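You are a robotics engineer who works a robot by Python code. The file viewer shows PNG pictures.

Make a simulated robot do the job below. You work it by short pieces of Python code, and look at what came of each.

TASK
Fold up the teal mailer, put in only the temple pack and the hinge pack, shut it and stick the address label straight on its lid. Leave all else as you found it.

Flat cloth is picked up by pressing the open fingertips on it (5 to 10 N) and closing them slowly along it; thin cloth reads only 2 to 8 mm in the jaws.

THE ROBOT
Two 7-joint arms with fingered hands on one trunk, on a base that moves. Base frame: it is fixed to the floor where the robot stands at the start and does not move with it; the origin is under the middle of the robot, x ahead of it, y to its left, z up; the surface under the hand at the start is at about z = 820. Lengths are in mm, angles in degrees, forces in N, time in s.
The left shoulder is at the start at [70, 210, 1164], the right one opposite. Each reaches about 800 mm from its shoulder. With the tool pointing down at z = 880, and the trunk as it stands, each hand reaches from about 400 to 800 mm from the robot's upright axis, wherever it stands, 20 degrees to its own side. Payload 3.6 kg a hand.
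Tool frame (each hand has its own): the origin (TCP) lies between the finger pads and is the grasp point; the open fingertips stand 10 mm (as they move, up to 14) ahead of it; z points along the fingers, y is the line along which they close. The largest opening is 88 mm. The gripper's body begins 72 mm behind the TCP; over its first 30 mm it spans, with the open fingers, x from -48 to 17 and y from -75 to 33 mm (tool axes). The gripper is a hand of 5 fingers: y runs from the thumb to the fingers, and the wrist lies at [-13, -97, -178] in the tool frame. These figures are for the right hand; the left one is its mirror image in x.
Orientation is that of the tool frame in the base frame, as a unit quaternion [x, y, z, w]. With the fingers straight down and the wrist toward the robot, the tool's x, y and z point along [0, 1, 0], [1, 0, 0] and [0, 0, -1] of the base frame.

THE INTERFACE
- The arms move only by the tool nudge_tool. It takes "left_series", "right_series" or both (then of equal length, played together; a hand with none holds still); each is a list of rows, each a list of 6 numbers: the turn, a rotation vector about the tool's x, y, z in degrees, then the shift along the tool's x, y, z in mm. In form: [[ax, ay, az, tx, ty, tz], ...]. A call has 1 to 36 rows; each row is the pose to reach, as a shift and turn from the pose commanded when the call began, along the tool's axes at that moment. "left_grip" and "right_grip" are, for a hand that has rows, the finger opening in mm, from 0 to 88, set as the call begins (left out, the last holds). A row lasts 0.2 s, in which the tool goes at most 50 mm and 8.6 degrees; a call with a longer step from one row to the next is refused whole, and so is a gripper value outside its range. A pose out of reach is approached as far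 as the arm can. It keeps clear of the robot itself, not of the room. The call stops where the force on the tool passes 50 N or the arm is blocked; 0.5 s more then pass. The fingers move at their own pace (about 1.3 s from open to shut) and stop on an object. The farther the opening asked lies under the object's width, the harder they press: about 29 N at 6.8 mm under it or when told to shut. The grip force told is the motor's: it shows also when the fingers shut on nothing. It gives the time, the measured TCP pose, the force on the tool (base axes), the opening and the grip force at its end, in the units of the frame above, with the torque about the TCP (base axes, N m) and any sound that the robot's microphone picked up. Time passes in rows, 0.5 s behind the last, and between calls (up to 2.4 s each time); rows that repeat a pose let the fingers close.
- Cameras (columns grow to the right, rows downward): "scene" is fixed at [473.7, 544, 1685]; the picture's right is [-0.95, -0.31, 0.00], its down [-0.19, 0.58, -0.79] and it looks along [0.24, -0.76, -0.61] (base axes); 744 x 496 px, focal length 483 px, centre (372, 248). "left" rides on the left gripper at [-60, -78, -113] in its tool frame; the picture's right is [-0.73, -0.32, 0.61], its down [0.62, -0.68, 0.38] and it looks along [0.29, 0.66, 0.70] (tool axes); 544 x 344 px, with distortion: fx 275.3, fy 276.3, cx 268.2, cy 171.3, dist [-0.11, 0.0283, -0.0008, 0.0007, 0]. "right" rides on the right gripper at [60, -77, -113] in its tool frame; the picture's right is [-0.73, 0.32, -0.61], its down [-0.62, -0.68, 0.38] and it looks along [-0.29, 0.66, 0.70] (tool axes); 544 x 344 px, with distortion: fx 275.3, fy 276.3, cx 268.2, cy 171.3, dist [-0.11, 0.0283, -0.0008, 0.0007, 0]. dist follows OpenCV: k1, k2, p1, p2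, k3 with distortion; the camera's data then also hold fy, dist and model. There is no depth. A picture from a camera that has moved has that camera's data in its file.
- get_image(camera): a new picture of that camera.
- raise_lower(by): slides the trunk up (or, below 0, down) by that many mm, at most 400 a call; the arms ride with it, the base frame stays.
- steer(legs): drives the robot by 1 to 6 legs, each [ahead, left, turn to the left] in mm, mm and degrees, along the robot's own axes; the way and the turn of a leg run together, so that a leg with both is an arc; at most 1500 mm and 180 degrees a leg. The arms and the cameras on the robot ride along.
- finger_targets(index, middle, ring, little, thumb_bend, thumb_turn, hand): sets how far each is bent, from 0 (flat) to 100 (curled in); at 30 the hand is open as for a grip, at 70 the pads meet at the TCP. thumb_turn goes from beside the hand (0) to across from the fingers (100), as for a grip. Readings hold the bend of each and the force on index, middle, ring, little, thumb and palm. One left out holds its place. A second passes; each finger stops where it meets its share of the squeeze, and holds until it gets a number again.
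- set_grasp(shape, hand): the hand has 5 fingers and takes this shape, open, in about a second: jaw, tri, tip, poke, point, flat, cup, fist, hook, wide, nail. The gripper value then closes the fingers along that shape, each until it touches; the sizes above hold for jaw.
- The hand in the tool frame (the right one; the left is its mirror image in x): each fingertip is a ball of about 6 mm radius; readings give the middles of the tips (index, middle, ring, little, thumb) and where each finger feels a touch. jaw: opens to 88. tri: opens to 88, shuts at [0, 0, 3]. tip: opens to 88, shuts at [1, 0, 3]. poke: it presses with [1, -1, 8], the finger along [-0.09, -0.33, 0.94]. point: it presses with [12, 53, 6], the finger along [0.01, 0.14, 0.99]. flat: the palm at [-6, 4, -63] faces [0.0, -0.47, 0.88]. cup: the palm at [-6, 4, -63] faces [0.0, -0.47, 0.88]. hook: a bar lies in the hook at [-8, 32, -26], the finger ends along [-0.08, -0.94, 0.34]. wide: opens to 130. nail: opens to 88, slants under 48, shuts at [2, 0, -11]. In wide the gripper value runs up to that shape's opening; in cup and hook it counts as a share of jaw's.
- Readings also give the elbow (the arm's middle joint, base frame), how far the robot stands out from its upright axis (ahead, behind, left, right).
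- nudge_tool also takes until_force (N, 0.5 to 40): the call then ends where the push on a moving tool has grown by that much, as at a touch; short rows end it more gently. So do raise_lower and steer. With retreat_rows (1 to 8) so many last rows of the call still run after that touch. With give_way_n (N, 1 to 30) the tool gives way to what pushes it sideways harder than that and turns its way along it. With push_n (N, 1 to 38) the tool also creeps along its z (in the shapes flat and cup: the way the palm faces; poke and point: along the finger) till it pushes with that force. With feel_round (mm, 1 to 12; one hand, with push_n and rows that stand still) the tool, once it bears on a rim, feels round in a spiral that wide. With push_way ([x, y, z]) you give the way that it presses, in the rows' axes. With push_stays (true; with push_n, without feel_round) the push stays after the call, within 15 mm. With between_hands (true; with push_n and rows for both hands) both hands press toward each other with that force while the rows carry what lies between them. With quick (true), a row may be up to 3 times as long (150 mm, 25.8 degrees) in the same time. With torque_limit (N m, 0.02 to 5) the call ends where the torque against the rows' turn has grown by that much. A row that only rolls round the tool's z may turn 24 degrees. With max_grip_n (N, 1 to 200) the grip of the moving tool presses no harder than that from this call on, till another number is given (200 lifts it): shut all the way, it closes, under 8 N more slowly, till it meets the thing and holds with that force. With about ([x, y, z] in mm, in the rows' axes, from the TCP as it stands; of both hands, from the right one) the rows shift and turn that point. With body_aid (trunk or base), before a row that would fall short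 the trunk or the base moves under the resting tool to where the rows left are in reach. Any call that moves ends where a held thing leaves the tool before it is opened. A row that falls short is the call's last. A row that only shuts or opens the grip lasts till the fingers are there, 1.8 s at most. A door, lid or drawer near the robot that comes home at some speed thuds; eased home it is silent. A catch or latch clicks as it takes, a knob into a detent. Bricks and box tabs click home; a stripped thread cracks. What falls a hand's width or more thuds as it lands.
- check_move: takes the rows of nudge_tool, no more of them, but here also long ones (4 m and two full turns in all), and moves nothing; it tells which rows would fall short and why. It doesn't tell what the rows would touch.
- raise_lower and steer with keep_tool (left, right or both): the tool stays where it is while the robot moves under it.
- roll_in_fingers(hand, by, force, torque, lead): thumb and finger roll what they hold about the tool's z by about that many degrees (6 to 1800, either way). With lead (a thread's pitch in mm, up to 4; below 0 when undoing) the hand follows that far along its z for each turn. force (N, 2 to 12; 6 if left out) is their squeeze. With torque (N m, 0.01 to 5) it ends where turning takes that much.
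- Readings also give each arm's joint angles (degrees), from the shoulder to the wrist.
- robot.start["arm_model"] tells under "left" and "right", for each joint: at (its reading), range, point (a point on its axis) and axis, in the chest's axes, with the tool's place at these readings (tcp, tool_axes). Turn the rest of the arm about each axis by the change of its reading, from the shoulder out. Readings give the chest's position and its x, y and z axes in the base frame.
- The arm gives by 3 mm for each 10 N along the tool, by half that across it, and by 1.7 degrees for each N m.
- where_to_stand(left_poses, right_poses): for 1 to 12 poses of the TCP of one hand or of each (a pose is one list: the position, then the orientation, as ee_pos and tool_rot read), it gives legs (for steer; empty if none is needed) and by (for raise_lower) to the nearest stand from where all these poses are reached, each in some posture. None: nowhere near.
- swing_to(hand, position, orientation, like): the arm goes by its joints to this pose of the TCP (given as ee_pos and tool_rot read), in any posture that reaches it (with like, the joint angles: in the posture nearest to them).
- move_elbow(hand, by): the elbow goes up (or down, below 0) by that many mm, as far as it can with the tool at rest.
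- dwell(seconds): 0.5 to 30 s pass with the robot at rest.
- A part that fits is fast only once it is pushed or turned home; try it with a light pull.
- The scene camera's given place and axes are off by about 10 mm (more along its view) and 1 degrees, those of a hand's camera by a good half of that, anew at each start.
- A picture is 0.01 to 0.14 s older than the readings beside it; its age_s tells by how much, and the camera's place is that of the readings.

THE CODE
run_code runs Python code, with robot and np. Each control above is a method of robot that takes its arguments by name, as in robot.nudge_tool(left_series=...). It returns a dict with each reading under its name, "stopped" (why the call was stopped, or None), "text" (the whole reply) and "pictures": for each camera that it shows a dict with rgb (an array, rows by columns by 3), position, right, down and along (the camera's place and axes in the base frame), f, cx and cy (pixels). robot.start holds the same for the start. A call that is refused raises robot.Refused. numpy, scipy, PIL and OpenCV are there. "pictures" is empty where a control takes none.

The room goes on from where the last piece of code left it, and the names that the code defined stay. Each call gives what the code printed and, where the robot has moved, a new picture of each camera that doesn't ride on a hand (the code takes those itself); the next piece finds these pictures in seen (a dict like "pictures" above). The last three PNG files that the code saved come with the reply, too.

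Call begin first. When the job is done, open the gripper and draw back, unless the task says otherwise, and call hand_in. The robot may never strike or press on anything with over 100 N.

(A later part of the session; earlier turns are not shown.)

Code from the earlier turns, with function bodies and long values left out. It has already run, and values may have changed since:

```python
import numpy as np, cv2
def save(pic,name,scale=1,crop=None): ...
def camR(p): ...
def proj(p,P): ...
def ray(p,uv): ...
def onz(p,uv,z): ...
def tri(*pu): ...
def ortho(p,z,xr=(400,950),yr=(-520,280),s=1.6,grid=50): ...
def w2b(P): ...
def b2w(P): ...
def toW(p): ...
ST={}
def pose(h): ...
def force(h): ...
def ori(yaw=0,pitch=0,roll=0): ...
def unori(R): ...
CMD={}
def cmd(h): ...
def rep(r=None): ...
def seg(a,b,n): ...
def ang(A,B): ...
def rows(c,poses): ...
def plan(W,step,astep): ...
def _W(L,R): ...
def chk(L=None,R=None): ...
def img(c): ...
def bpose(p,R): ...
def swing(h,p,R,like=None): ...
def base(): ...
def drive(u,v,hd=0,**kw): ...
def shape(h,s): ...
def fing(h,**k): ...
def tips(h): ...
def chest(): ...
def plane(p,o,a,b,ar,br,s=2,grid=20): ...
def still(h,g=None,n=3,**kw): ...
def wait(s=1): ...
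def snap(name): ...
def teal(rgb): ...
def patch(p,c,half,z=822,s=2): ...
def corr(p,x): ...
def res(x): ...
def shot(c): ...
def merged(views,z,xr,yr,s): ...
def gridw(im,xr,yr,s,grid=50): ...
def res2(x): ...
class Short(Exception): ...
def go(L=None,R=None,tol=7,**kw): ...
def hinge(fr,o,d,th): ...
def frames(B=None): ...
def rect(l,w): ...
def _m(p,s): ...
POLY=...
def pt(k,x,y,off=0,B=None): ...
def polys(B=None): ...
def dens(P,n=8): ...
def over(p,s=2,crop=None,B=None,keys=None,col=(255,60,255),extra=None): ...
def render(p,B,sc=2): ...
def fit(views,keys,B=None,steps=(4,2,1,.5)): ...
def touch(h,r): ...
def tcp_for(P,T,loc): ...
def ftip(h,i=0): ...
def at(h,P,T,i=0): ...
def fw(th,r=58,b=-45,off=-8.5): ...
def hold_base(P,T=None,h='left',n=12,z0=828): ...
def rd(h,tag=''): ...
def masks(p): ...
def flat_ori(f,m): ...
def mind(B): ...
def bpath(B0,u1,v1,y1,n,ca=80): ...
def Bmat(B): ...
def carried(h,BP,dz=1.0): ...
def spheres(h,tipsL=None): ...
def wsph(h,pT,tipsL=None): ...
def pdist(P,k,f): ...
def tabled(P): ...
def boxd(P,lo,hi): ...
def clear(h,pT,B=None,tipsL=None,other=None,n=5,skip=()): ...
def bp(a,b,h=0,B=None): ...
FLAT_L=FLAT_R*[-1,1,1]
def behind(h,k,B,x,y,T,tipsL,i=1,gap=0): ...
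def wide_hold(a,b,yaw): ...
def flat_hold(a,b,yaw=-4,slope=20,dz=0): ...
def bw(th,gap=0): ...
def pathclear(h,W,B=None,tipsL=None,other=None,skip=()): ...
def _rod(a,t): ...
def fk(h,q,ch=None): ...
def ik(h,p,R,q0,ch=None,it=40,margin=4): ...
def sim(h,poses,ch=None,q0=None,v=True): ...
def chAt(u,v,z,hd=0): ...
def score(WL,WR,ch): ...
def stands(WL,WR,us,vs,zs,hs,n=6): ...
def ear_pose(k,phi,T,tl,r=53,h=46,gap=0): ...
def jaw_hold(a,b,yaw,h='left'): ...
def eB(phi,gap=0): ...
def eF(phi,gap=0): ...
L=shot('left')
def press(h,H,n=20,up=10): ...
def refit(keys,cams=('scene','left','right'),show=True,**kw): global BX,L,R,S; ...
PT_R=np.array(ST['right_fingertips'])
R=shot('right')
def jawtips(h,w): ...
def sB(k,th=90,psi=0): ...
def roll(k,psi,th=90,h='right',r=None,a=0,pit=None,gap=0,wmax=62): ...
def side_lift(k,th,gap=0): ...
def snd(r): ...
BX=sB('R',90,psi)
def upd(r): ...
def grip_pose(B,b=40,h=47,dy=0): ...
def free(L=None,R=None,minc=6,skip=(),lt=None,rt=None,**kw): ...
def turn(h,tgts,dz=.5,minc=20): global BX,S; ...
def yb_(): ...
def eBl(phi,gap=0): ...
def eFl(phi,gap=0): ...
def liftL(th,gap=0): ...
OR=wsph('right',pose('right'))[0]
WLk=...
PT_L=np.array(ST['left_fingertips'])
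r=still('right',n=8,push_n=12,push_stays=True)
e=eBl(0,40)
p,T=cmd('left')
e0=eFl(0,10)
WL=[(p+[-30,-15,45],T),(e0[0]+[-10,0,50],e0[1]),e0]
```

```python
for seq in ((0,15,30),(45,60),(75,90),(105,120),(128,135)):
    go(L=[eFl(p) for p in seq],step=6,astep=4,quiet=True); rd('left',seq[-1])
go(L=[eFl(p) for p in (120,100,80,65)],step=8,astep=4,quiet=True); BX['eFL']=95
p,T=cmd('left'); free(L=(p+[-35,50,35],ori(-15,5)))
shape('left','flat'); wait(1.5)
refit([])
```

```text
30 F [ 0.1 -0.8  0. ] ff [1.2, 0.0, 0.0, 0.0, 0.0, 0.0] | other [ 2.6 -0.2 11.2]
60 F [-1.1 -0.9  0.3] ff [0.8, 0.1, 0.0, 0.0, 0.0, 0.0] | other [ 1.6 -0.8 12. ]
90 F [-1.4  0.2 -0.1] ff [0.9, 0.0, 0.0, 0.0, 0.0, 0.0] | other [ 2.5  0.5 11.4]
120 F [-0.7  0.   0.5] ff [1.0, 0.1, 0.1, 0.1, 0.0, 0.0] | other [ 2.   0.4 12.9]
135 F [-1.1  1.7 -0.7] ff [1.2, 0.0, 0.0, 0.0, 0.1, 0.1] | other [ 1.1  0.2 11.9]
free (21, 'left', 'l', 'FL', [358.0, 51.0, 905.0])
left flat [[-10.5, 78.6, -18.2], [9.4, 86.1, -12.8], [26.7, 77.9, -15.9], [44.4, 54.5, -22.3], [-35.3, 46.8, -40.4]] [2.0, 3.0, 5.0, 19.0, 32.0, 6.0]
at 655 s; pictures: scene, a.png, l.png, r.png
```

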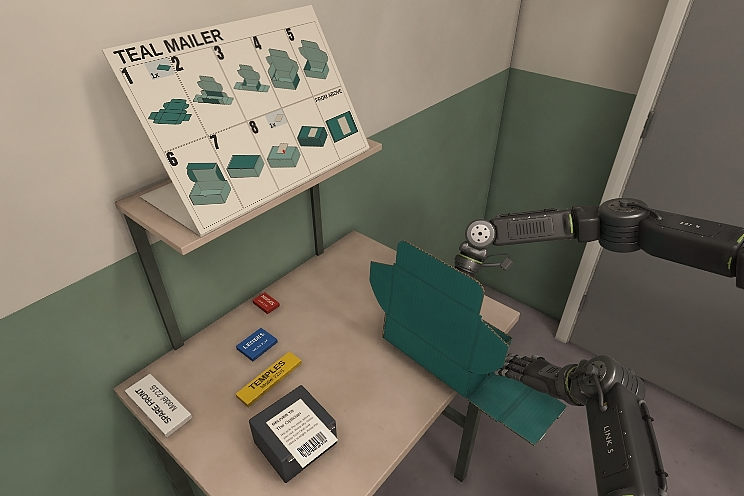

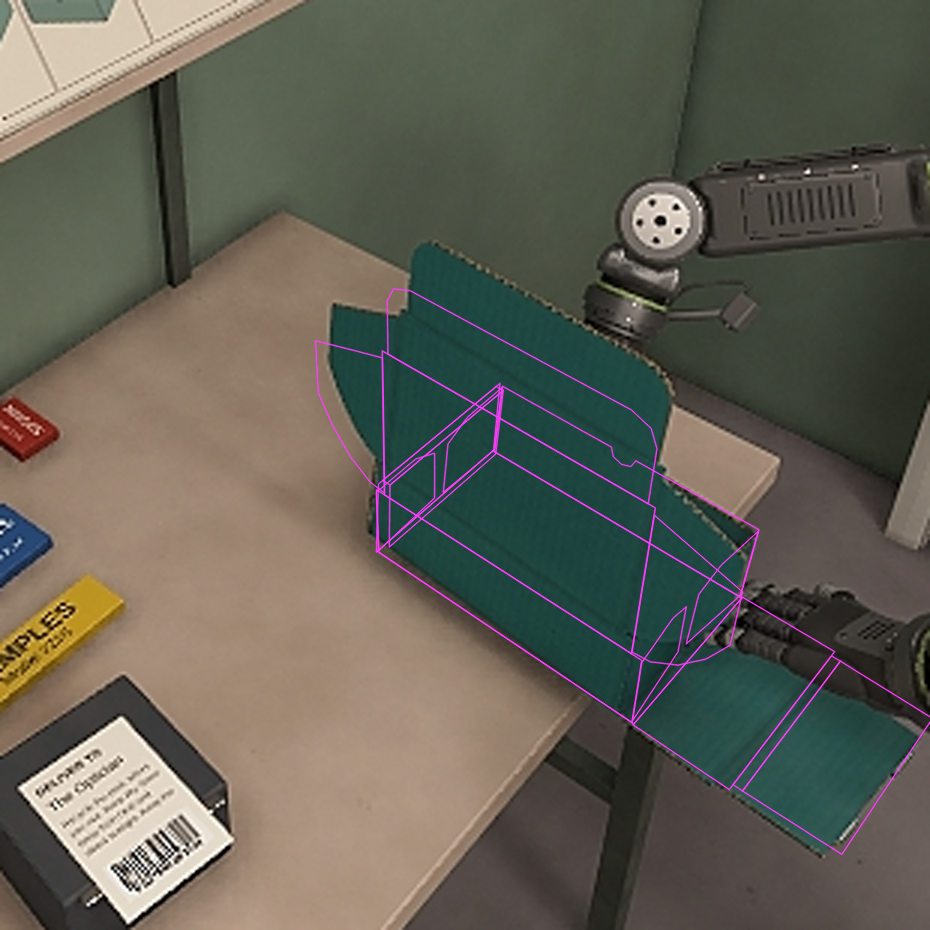

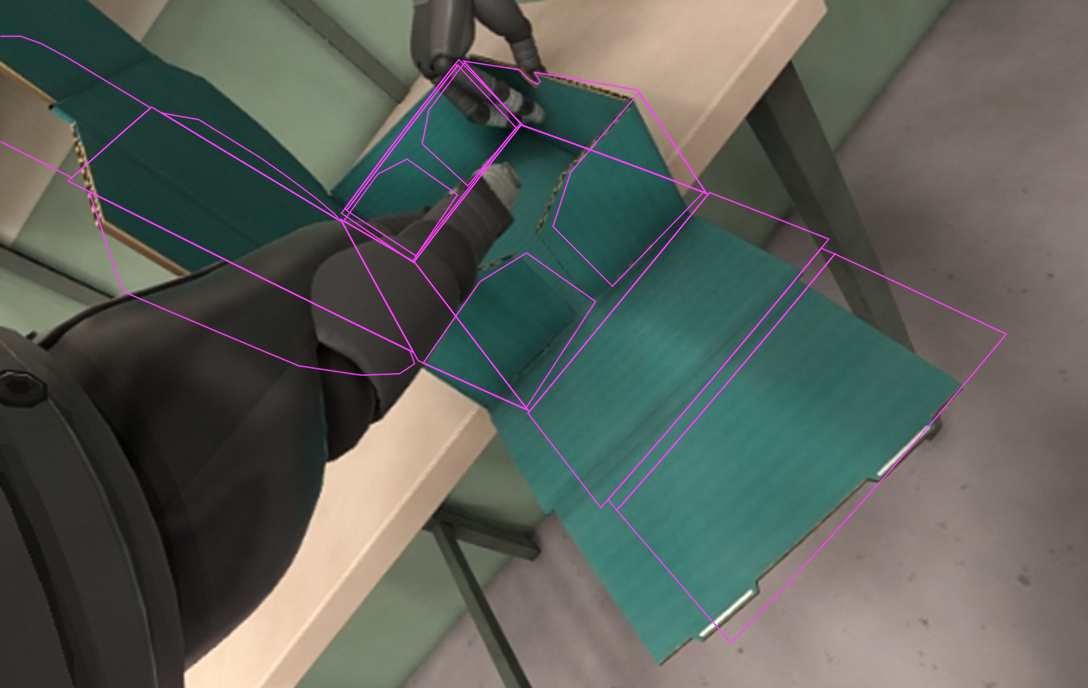

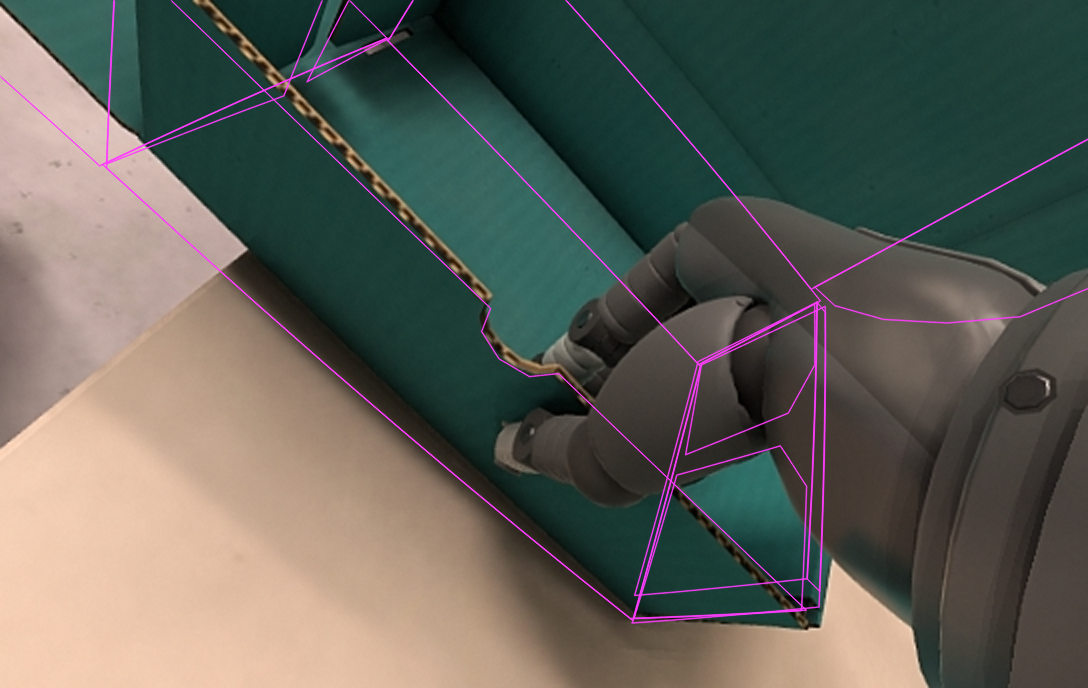

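```python
rep()
p,T=pose('right'); go(R=(p+[0,3,4],T),step=1.5,hold=2)
still('right',8,n=4); still('right',40,n=5)
refit(['u','v','yaw'],B=88)
```

```text
L p[349.0, 65.6, 911.5] o[-15.0, 5.0, -0.2] F[-0.5, 0.6, -0.6] w0.0 ff[0.0, 0.0, 0.0, 1.1, 0.1, 0.1] j[72, 18, -91, 110, 38, -62, 55]
R p[601.8, -54.5, 863.9] o[94.7, 0.6, 0.1] F[1.2, -0.1, 11.5] w0.0 ff[27.7, 1.4, 2.5, 0.0, 29.9, 0.1] j[69, 48, -79, 53, 119, -61, -73]
L p[349.8, 65.3, 911.5] o[-15.1, 4.9, -0.3] F[0.2, -0.1, 0.6] w0.0 ff[0.0, 0.0, 0.1, 0.1, 0.1, 0.1] j[72, 18, -91, 110, 38, -62, 55]
R p[601.1, -52.0, 864.2] o[94.9, 0.3, 0.3] F[-0.1, 0.9, 0.9] w0.0 ff[23.6, 1.4, 3.3, 0.0, 28.1, 0.0] j[69, 48, -79, 53, 118, -61, -72]
fit {'u': 577.5, 'v': 22.5, 'yaw': 88.4} 5704
at 661 s; pictures: scene, a.png, l.png, r.png
```

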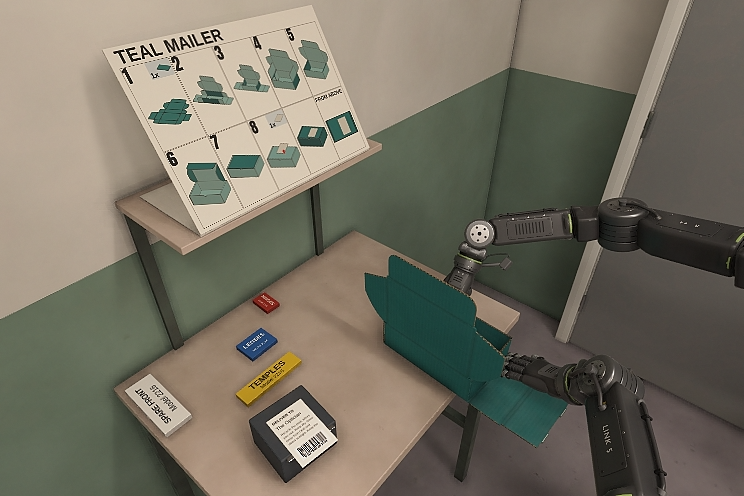

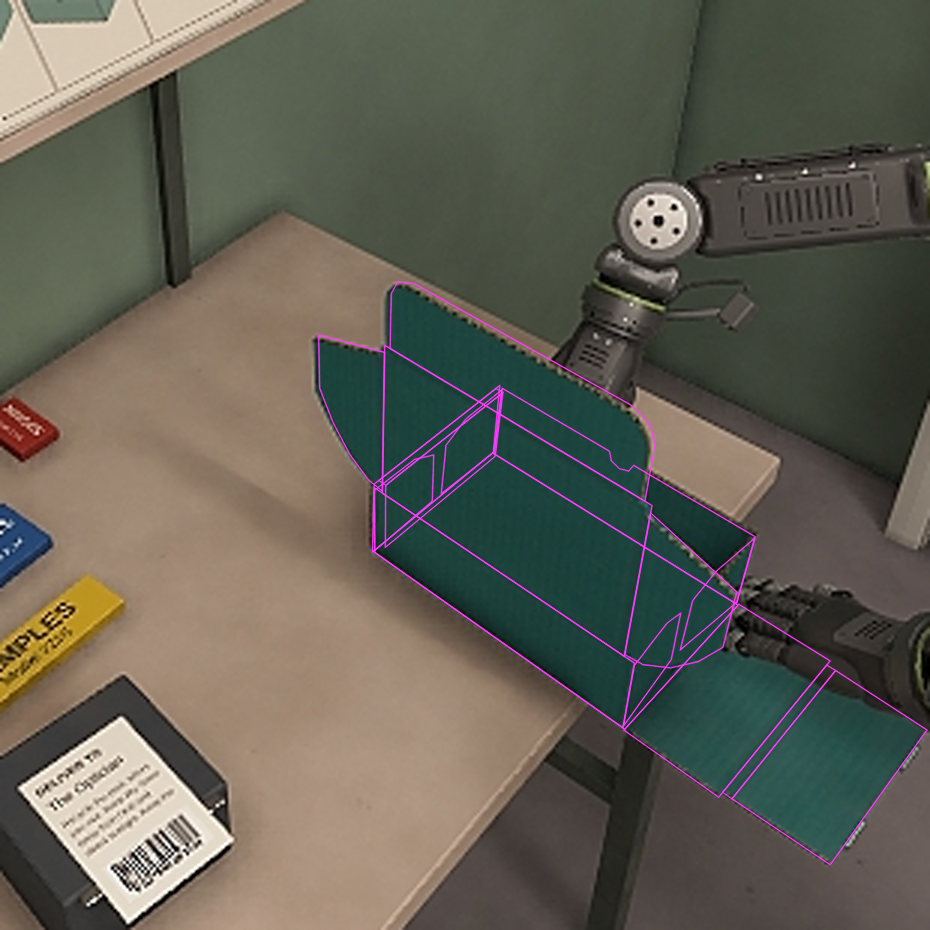

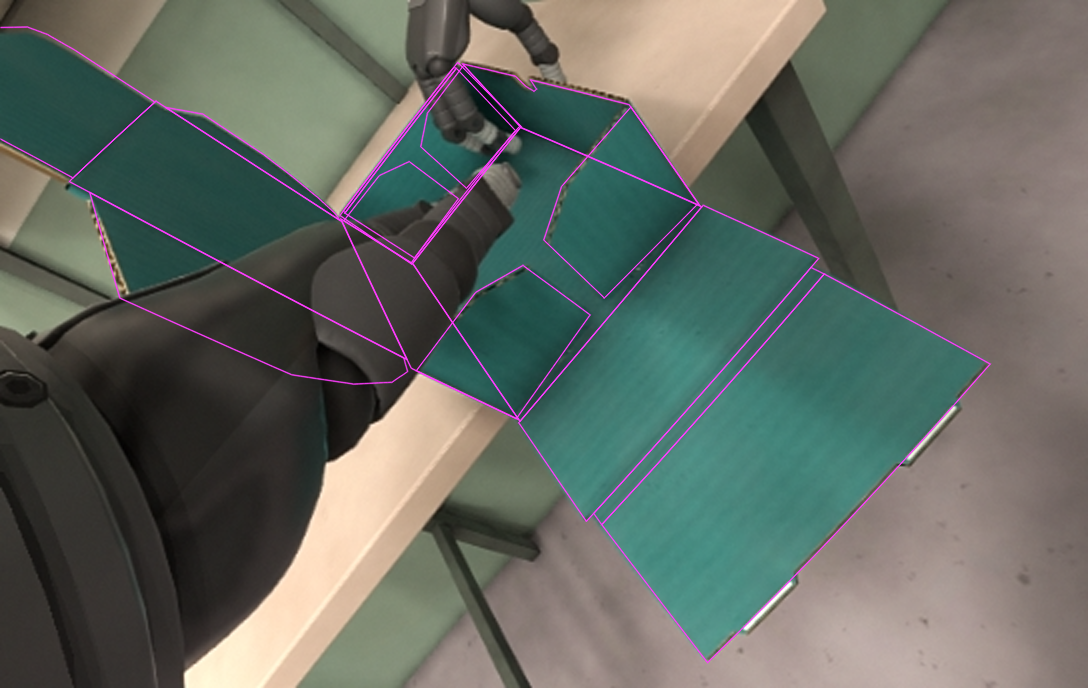

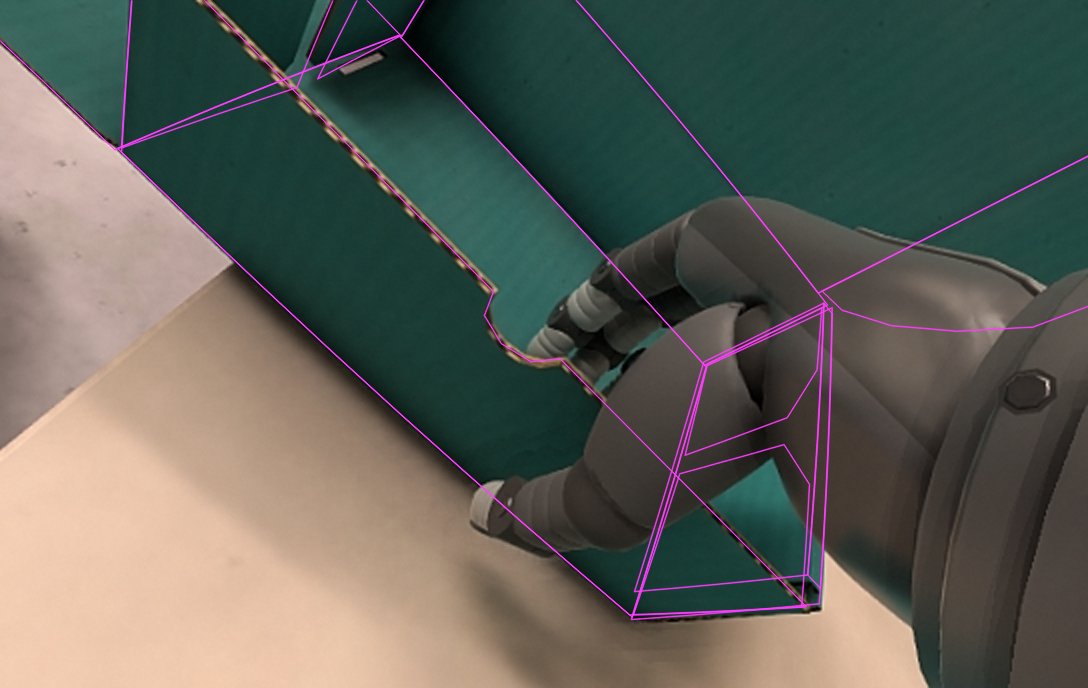

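```python
p,T=pose('left'); print(clear('left',(p,T)))
free(L=(p+[-45,-10,0],T),minc=-3,step=15)
JAW_R=jawtips('right',88)
H5=(bp(2,-48,9.3),ori(BX['yaw']-2,1.4)); print(clear('right',H5,None,JAW_R,n=6,skip=('base','table')))
OR=wsph('right',H5,JAW_R)[0]
for psi in (0,45,60,75,90,120):
    q,w=roll('L',psi,h='left'); print(psi,clear('left',q,sB('L',90,psi),jawtips('left',w),OR,n=2,skip=('S3L','SL','S2L','eFL','eBL')), clear('right',H5,sB('L',90,psi),JAW_R,n=1,skip=[k for k in POLY if k!='S3L']+['table']))
p,T=pose('right'); WR=[(p+[0,0,75],T),(H5[0]+[0,0,108],H5[1])]
chk(R=WR+[H5])
free(R=WR,step=20); still('right',88,n=5); free(R=(H5[0]+[0,0,12],H5[1]),step=20); press('right',H5,20)
```

```text
[(4, 'lT', 'FL'), (5, 'l', 'FL'), (22, 'r', 'FL'), (27, 'rT', 'FL'), (30, 'palm', 'FL')]
free (7, 'left', 'lT', 'FL', [341.0, 63.0, 911.0])
[(11, 'm', 'B'), (15, 'l', 'S3R'), (16, 'i', 'B'), (16, 'l', 'S2R'), (16, 'lT', 'S3R'), (16, 'r', 'B')]
0 [(44, 'l', 'FL'), (45, 'lT', 'FL')] [(83, 'cam', 'S3L')]
45 [(44, 'l', 'FL'), (44, 'l', 'LID')] [(31, 'cam', 'S3L')]
60 [(43, 'wrist0', 'FL'), (44, 'l', 'FL')] [(20, 'cam', 'S3L')]
75 [(39, 'wrist0', 'FL'), (44, 'l', 'FL')] [(21, 'cam', 'S3L')]
90 [(38, 'wrist0', 'FL'), (42, 'wrist22', 'FL')] [(34, 'cam', 'S3L')]
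120 [(37, 'wrist0', 'FL'), (40, 'wrist22', 'FL')] [(69, 'cam', 'S3L')]
every row is in reach
right fingertips at the last pose, as now bent (base frame): [[589.0, -208.0, 830.0], [601.0, -214.0, 830.0], [613.0, -221.0, 833.0], [626.0, -225.0, 843.0], [569.0, -257.0, 829.0]]
free (15, 'right', 'tT', 'F', [601.0, -52.0, 892.0])
free (12, 'right', 'm', 'B', [626.0, 23.0, 843.0])
STOP: stopped in row 9 (right hand): the force on the tool changed by as much as was asked; the commanded pose now lies on the row's line, as far along as the tool got
L p[303.5, 54.0, 911.7] o[-15.1, 4.9, -0.3] F[0.2, -0.1, 0.3] w0.0 ff[0.0, 0.0, 0.1, 0.1, 0.0, 0.0] j[69, 20, -92, 120, 33, -67, 61]
R p[626.2, 24.6, 830.8] o[86.2, 1.4, -0.0] F[1.3, -0.5, 0.6] w87.1 ff[0.1, 0.8, 0.0, 0.1, 0.7, 0.1] j[67, 30, -74, 30, 114, -57, -71]
  | stopped in row 9 (right hand): the force on the tool changed by as much as was asked; the commanded pose now lies on the row's line, as far along as the tool got
L p[303.5, 52.5, 912.7] o[-15.1, 5.0, -0.1] F[0.3, 0.9, 1.1] w0.0 ff[0.0, 0.0, 0.0, 0.0, 0.1, 0.1] j[69, 20, -92, 119, 33, -67, 60]
R p[627.3, 25.3, 830.8] o[86.3, 2.4, -0.3] F[-1.8, -6.8, 20.8] w86.5 ff[0.0, 14.6, 0.0, 0.0, 6.1, 0.0] j[67, 27, -72, 26, 114, -58, -75]
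at 674 s; pictures: scene
```

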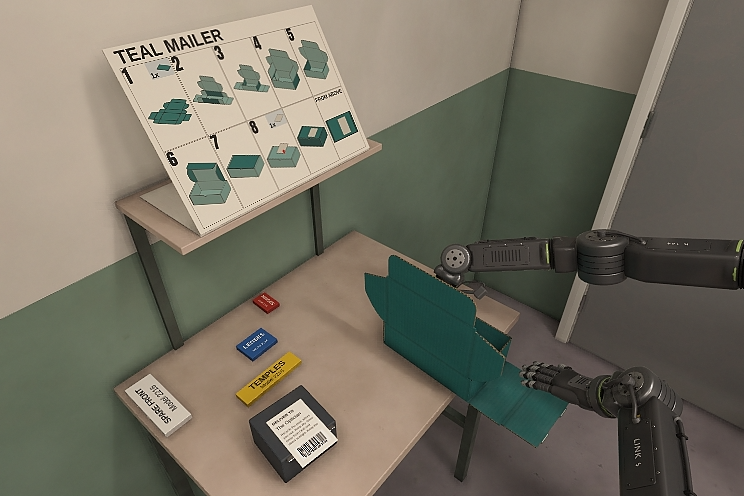

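```python
refit(['u','v','yaw'],show=False)
T=liftL(0)[1]; v0=BX['v']
WL=[(tcp_for([370,v0+130,915],ori(-25,15),FLAT_L[1]),ori(-25,15)),(tcp_for([385,v0+150,880],ori(-45,35),FLAT_L[1]),ori(-45,35)),(tcp_for([380,v0+120,790],T,FLAT_L[1]),T),liftL(0,24),liftL(0,12)]
chk(L=WL+[liftL(t) for t in(20,45,70,90)])
free(L=WL,step=20,hold=1); print(tips('left'))
for seq in ((0,10),(20,30),(45,60),(72,82),(87,),(91,)):
    r=go(L=[liftL(t) for t in seq],step=6,astep=4,quiet=True); rd('left',seq[-1])
refit([],('scene','left'),SL=90)
```

```text
fit {'u': 578.5, 'v': 21.5, 'yaw': 88.4} 7820
every row is in reach
left fingertips at the last pose, as now bent (base frame): [[405.0, -151.0, 886.0], [425.0, -150.0, 883.0], [438.0, -133.0, 884.0], [443.0, -106.0, 886.0], [365.0, -130.0, 890.0]]
free (12, 'left', 'i', 'S3L', [365.0, 66.0, 723.0])
[[380.7  35.1 799.7]
 [400.9  40.8 800.7]
 [411.2  57.3 798.1]
 [413.1  84.9 789.9]
 [339.8  48.1 784.6]]
10 F [ 0.1  0.2 -1. ] ff [0.0, 1.2, 0.0, 0.0, 0.1, 0.0] | other [-2.  -4.9 19.7]
30 F [ 0.5  0.6 -2.4] ff [0.0, 1.2, 1.4, 0.0, 0.0, 0.0] | other [-1.  -5.5 21.2]
60 F [-1.6 -0.2 -0.2] ff [0.1, 0.0, 1.7, 0.0, 0.1, 0.0] | other [ 0.9 -3.9 19.9]
82 F [-2.4  0.5  0.1] ff [0.0, 0.0, 1.5, 0.0, 0.0, 0.0] | other [-1.4 -3.9 20. ]
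87 F [-2.  -0.1  1.1] ff [0.0, 0.0, 1.4, 0.1, 0.0, 0.0] | other [-2.  -3.2 20.3]
91 F [-3.9 -0.  -0.1] ff [0.0, 0.0, 4.6, 0.0, 0.0, 0.1] | other [ 0.1 -3.1 20.2]
at 692 s; pictures: scene, a.png, l.png
```

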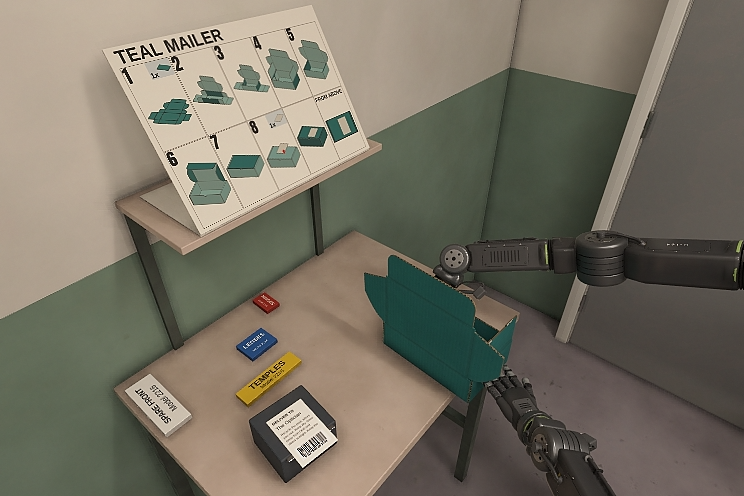

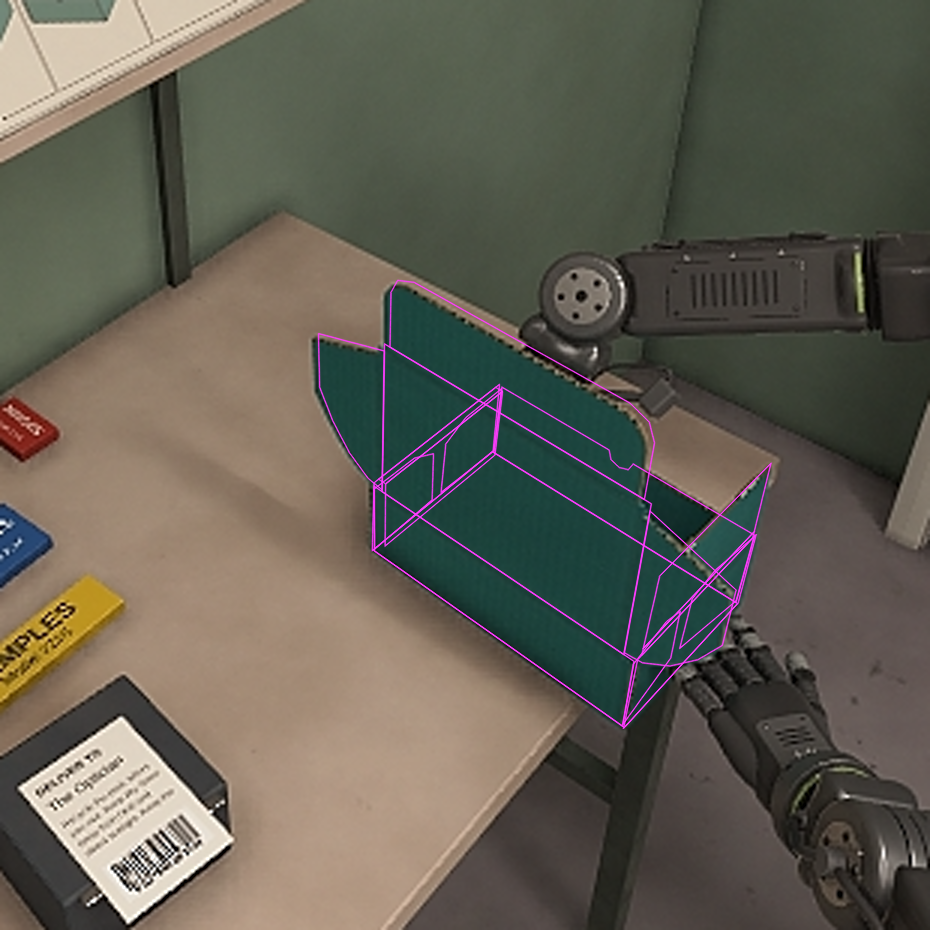

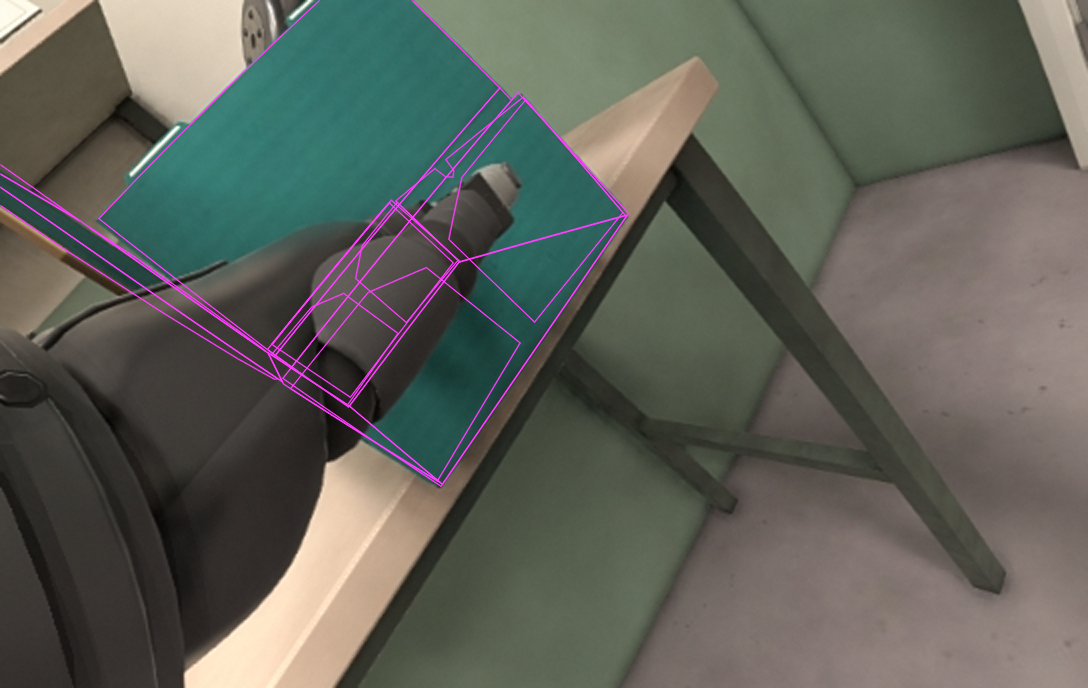

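```python
go(L=[liftL(t) for t in(75,60,45)],step=8,astep=4,quiet=True); BX['SL']=65
p,T=cmd('left'); free(L=[(p+[-45,40,0],T),([322,v0+70,880],ori(-15,25))])
shape('left','jaw'); wait(.5)
q0=roll('L',0,65,h='left',gap=18)[0]; WL=[(q0[0]+[-15,0,-10],q0[1]),q0]
chk(L=WL+[roll('L',p,h='left')[0] for p in(0,45,90,135,180)])
free(L=WL,lg=62,step=15,hold=2,lt=jawtips('left',62),minc=3); print(ST['left_fingertips'])
go(L=[roll('L',0,t,h='left')[0] for t in(65,75,83,90)],step=6,astep=4,quiet=True); rd('left','up')
for seq in ((10,20),(32,45),(58,70),(80,90)):
    r=go(L=[roll('L',p,h='left')[0] for p in seq],step=6,astep=4,quiet=True); rd('left',seq[-1])
rep(); BX=sB('L',90,90); refit([],('scene','left'))
```

```text
free (8, 'left', 'rT', 'S3L', [322.0, 92.0, 880.0])
left jaw [[-4.4, 50.0, 2.4], [9.2, 51.0, 3.8], [24.1, 53.2, -1.2], [37.4, 50.8, -17.9], [-9.3, -44.2, 3.0]] [29.0, 29.0, 28.0, 24.0, 33.0, 90.0]
every row is in reach
left fingertips at the last pose, as now bent (base frame): [[474.0, -201.0, 861.0], [480.0, -189.0, 860.0], [486.0, -176.0, 863.0], [486.0, -163.0, 879.0], [386.0, -153.0, 848.0]]
free (5, 'left', 'm', 'S3L', [346.0, 19.0, 919.0])
[[-4.8, 37.4, 3.1], [8.8, 37.0, 3.1], [23.5, 37.5, -0.4], [35.5, 35.0, -9.6], [0.2, -37.3, 2.7]]
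up F [-0.3 -0.1  0.9] ff [0.0, 0.5, 0.0, 0.1, 0.1, 0.0] | other [ 1.  -1.  20.1]
20 F [-1.3 -1.5  0.6] ff [0.6, 0.7, 0.0, 0.0, 0.0, 0.1] | other [-0.   0.3 19.4]
45 F [-2.7  0.7  0.1] ff [2.2, 0.0, 0.0, 0.0, 0.1, 0.0] | other [ 1.  -0.6 20.4]
70 F [ 0.1 -0.1  1.3] ff [1.8, 0.2, 0.1, 0.0, 0.0, 0.0] | other [ 1.3 -1.  20.3]
90 F [-0.8 -0.9  1.3] ff [0.0, 1.8, 0.0, 0.0, 0.1, 0.0] | other [ 1.2 -0.3 19.7]
L p[482.1, 14.1, 901.9] o[-1.4, 14.8, 0.0] F[-0.8, -0.9, 1.3] w60.9 ff[0.0, 1.8, 0.0, 0.0, 0.1, 0.0] j[64, -5, -85, 75, 19, -58, 60]
R p[627.8, 26.8, 830.7] o[86.3, 1.9, -0.1] F[1.2, -0.3, 19.7] w79.1 ff[0.0, 10.5, 0.0, 0.0, 9.6, 0.1] j[67, 26, -72, 23, 114, -59, -76]
at 717 s; pictures: scene, a.png, l.png
```

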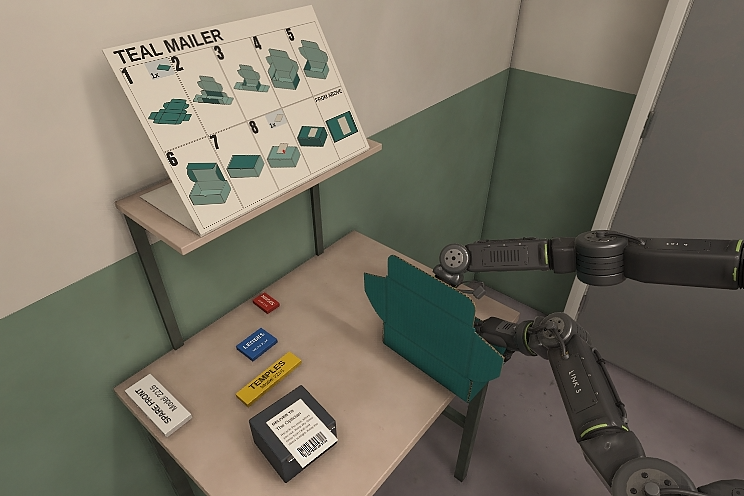

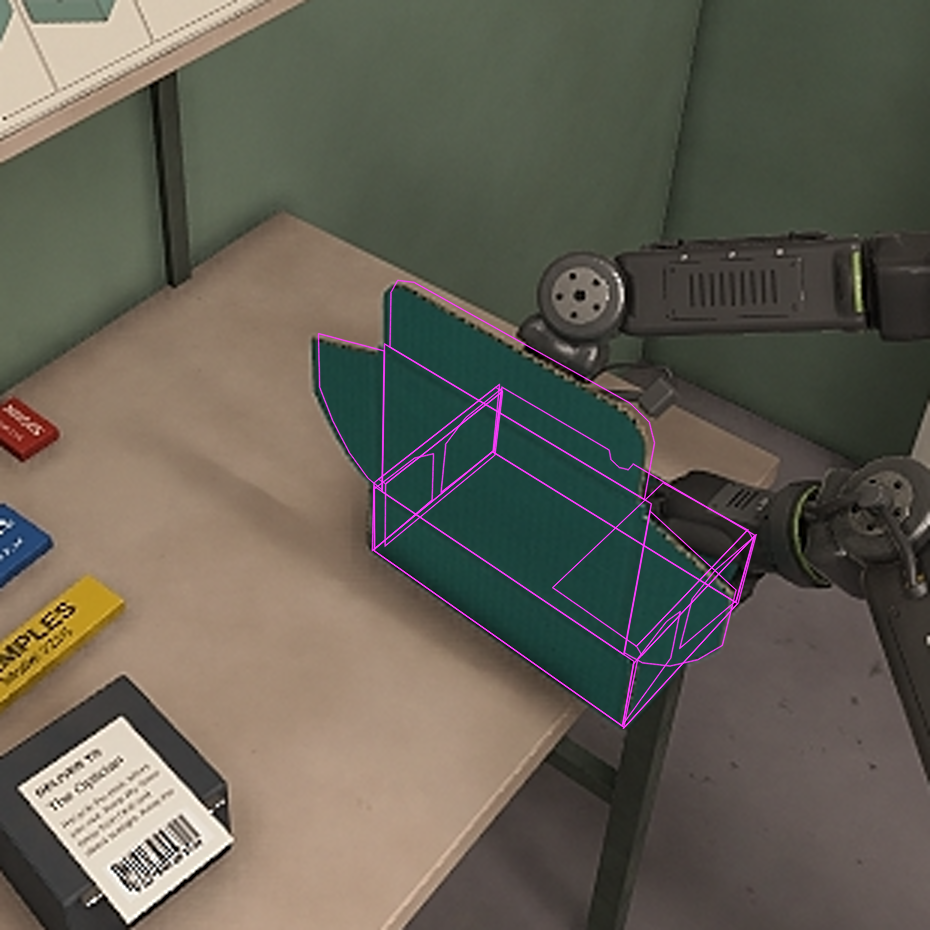

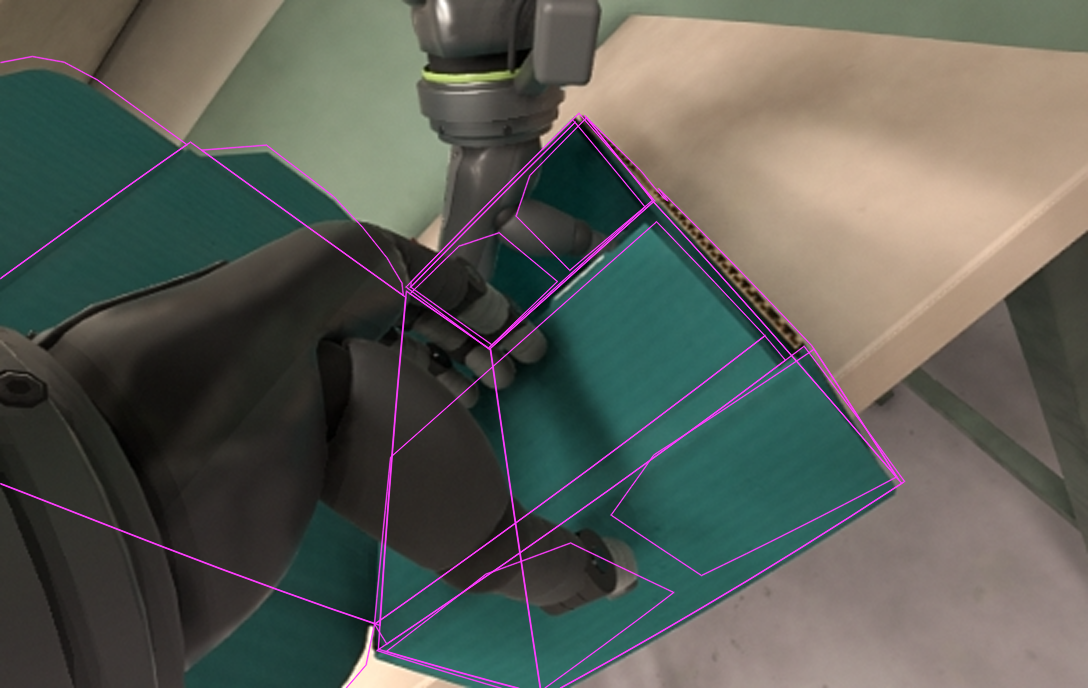

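```python
wl=62
for psi in (100,112,125,138,148,157,165,172,180):
    q,w=roll('L',psi,h='left',r=np.interp(psi,[90,150,180],[52,53,54]),pit=np.interp(psi,[90,140,165,180],[15,13,7,4])); g=None
    if abs(w-wl)>=3.2: g=wl=float(w)
    r=go(L=q,lg=g,step=5,astep=4,quiet=True); rd('left',(psi,round(wl),ST['left_gripper_width']))
    if np.linalg.norm(force('left'))>12: break
rep(); print(tips('left'))
```

```text
(100, 57, 57.5) F [-1.4  0.7  1.3] ff [0.0, 1.5, 0.0, 0.0, 0.0, 0.0] | other [-0.4 -2.4 21.1]
(112, 57, 57.2) F [-0.  -0.4  1.3] ff [0.4, 1.1, 0.1, 0.0, 0.1, 0.0] | other [ 0.1 -0.9 20.7]
(125, 52, 50.6) F [-1.6  0.3  1.5] ff [1.1, 0.1, 0.3, 0.0, 0.8, 0.1] | other [ 0.4 -0.6 21.5]
(138, 46, 44.5) F [-2.3 -0.4  5.2] ff [1.4, 0.5, 0.5, 0.1, 4.9, 0.0] | other [ 2.6  0.2 20.7]
(148, 39, 37.5) F [-2.3  0.4  4.9] ff [0.3, 0.0, 1.7, 0.0, 3.4, 0.0] | other [ 1.7 -1.8 21.6]
(157, 33, 26.8) F [-6.   0.4  4.8] ff [1.7, 0.0, 0.3, 0.0, 7.0, 0.0] | other [ 5.4 -1.5 19.9]
(165, 26, 27.4) F [-0.9 -0.1  2.6] ff [4.9, 1.7, 2.7, 0.0, 9.6, 0.0] | other [ 5.  -0.3 20.3]
(172, 20, 21.4) F [ 4.5 -0.2  8.5] ff [10.7, 6.2, 4.5, 0.5, 15.8, 0.0] | other [ 4.7 -0.4 20.6]
(180, 12, 19.0) F [10.9  2.1 11.4] ff [20.9, 10.1, 4.8, 1.6, 23.8, 0.0] | other [ 1.1 -1.7 22.1]
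L p[470.3, 16.8, 851.0] o[-1.5, 4.4, 0.1] F[10.9, 2.1, 11.4] w19.0 ff[20.9, 10.1, 4.8, 1.6, 23.8, 0.0] j[62, -8, -86, 67, 29, -58, 54]
R p[629.5, 26.6, 830.0] o[86.8, 1.9, -0.2] F[1.1, -1.7, 22.1] w79.2 ff[0.1, 12.1, 0.1, 0.0, 9.1, 0.0] j[67, 26, -72, 23, 114, -59, -76]
[[487.4   7.1 850.3]
 [488.1  25.2 849.2]
 [487.7  38.9 851.9]
 [485.3  51.7 862.9]
 [457.7  15.4 848. ]]
at 731 s; pictures: scene
```

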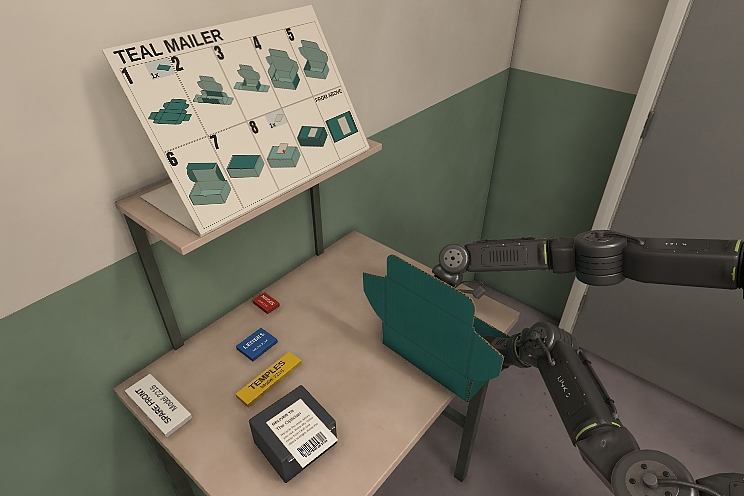

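```python
p,T=pose('left'); CMD['left']=cmd('left')
r=go(L=(p+[-3,0,0.5],ori(-1.6,4)),lg=3,step=1.5,hold=4,quiet=True); rd('left',ST['left_gripper_width'])
r=wait(2); rd('left',ST['left_gripper_width']); rep()
```

```text
HEARD: click, click
10.1 F [-7.  -0.6 -0.4] ff [10.1, 5.6, 1.2, 0.1, 22.7, 0.1] | other [ 4.4  0.3 20.1]
8.4 F [-4.5  0.1 -0.6] ff [6.3, 4.7, 2.6, 1.1, 18.8, 0.1] | other [ 5.1 -0.4 20.5]
L p[468.7, 17.3, 850.5] o[-1.5, 3.6, 0.1] F[-4.5, 0.1, -0.6] w8.4 ff[6.3, 4.7, 2.6, 1.1, 18.8, 0.1] j[62, -8, -86, 67, 30, -58, 53]
R p[628.9, 26.0, 830.7] o[86.5, 1.8, -0.3] F[5.1, -0.4, 20.5] w78.7 ff[0.0, 10.3, 0.0, 0.0, 10.0, 0.1] j[67, 26, -72, 23, 114, -59, -76]
at 738 s; pictures: scene
```

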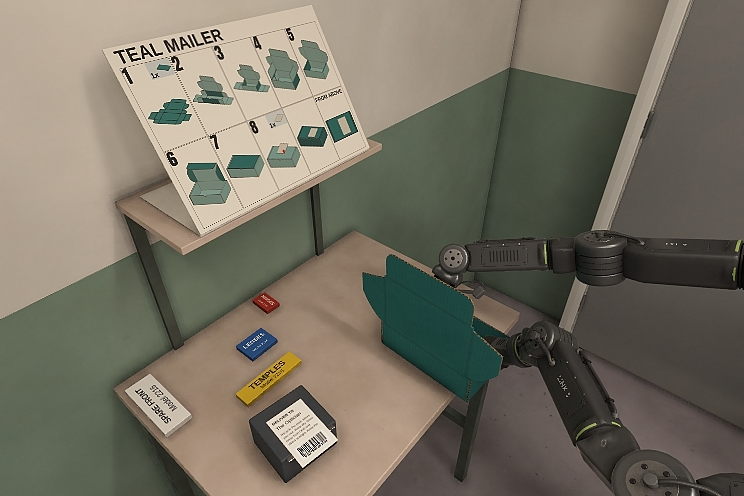

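```python
BX=sB('L',90,180); BX.update(eFL=90,eBL=90,u=BX['u']+1,v=BX['v']+3)
p,T=cmd('left'); go(L=(p+[-2,0,0],T),lg=16,hold=2,quiet=True); still('left',45,n=4)
p,T=pose('left'); free(L=(p+[-2,-5,80],ori(-2,8)),step=12,minc=0)
p,T=cmd('right'); free(R=[(p+[0,0,25],T),(p+[0,-10,120],T)],step=15,minc=-5,skip=('base','table'))
p,T=pose('right'); free(R=([600,-90,960],ori(70,0)))
refit(['u','v','yaw','B']); save(R,'r.png',2); save(L,'l.png',2)
```

```text
HEARD: click, click, click, click, click, click, click, click
free (15, 'left', 'tT', 'SL', [467.0, 16.0, 860.0])
free (10, 'right', 'm', 'B', [628.0, 26.0, 833.0])
free (32, 'right', 'm', 'LID', [624.0, 7.0, 944.0])
fit {'u': 579.5, 'v': 25.0, 'yaw': 88.8, 'B': 88.0} 4188
at 749 s; pictures: scene, a.png, r.png, l.png
```

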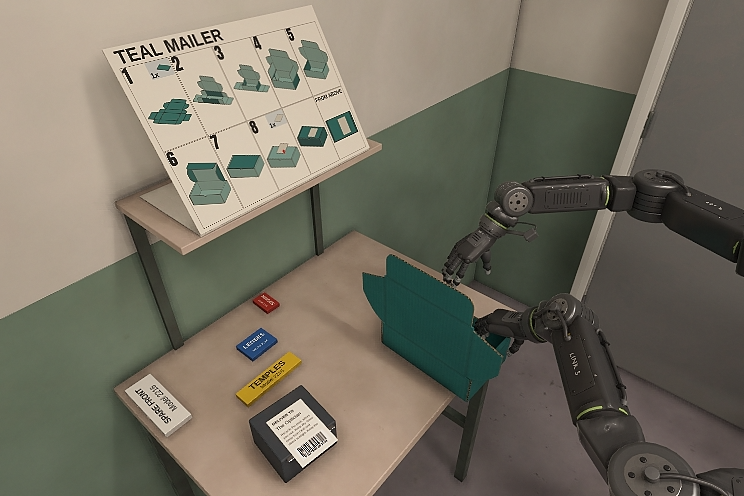

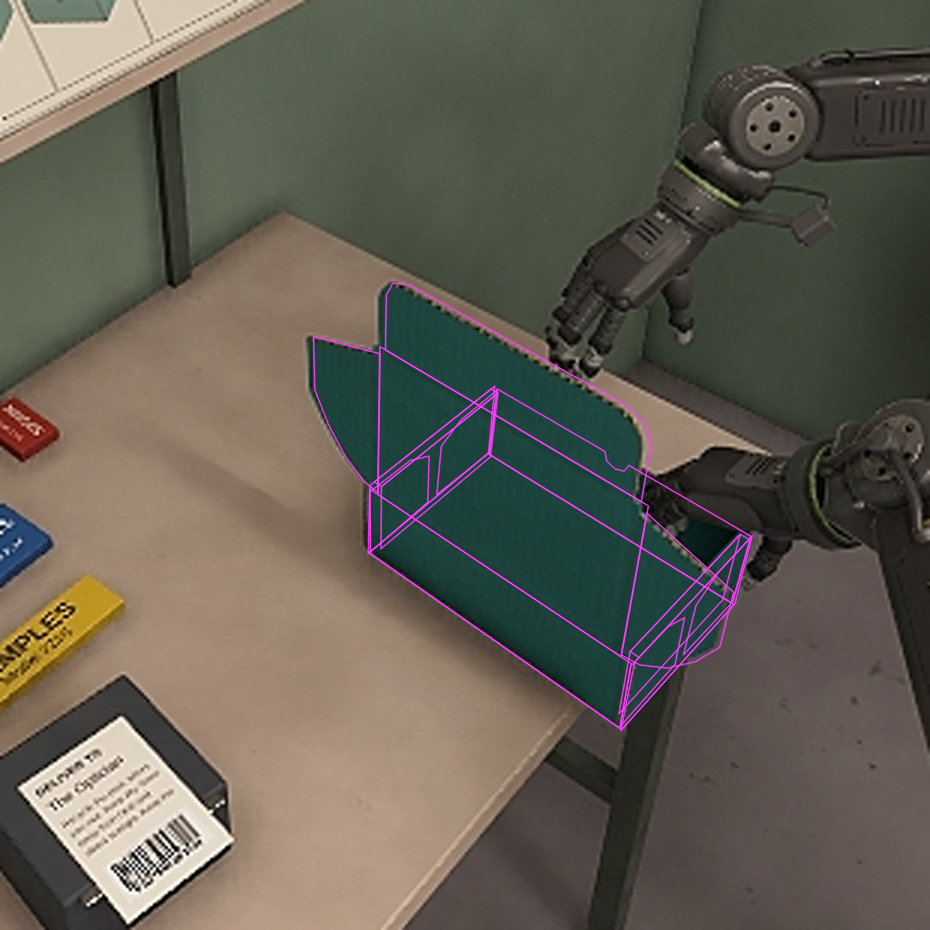

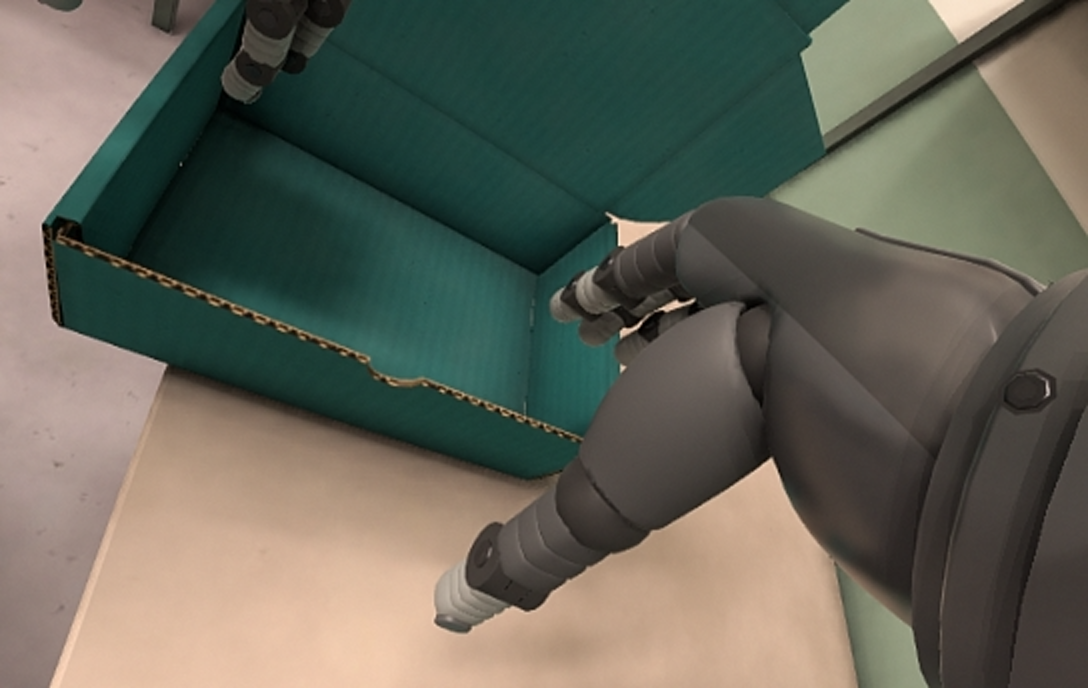

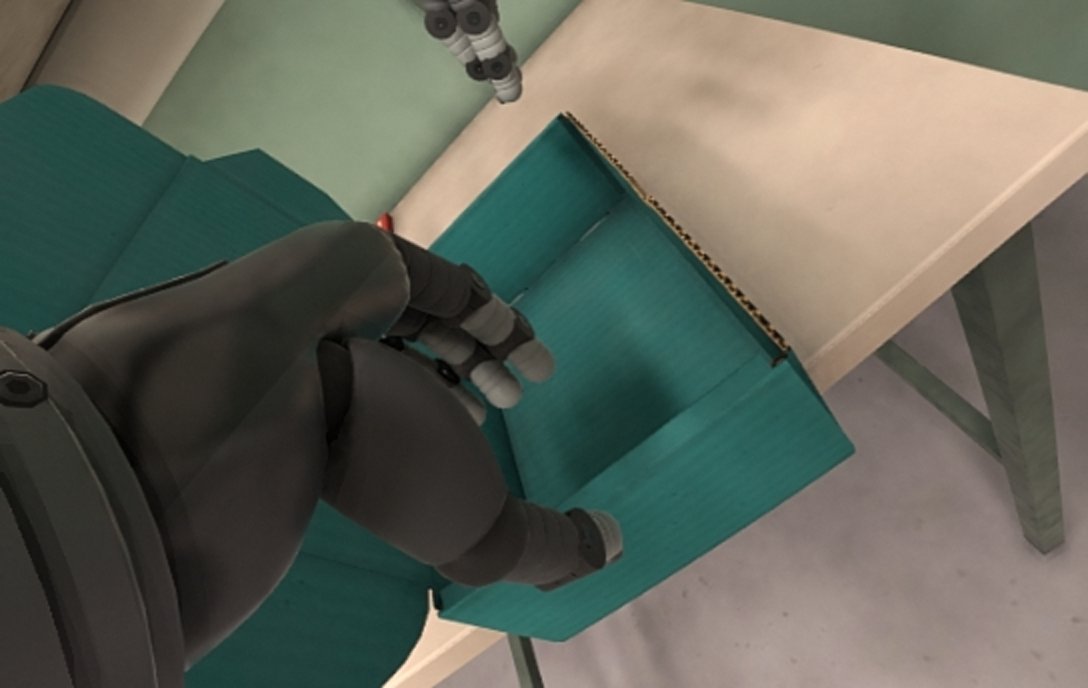

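```python
p,T=pose('left'); free(L=[(p+[-130,0,40],ori(-5,10)),([330,260,980],ori(-10,10)),([480,330,1000],ori(-5,10))])
p,T=grip_pose(BX,b=-25,dy=3); BP=bpath(BX,625,10,0,4,ca=10)
WRk=[grip_pose(B,b=-25,dy=3) for B in BP]
print(base(),score([],WRk,chest())); o=stands([pose('left')],WRk,(-40,0,40),(-20,40,100),(1185,),(10,20,30))
```

```text
free (26, 'left', 'm', 'FL', [334.0, 102.0, 973.0])
(array([-86.1, -69.1]), 30.6) 17.536354886050745
[(23.3, -40, 100, 1185, 30), (20.2, -40, 100, 1185, 20), (19.9, -40, -20, 1185, 10), (19.2, 0, 100, 1185, 10), (18.6, 0, 100, 1185, 20), (18.5, -40, 40, 1185, 20)]
at 754 s; pictures: scene
```

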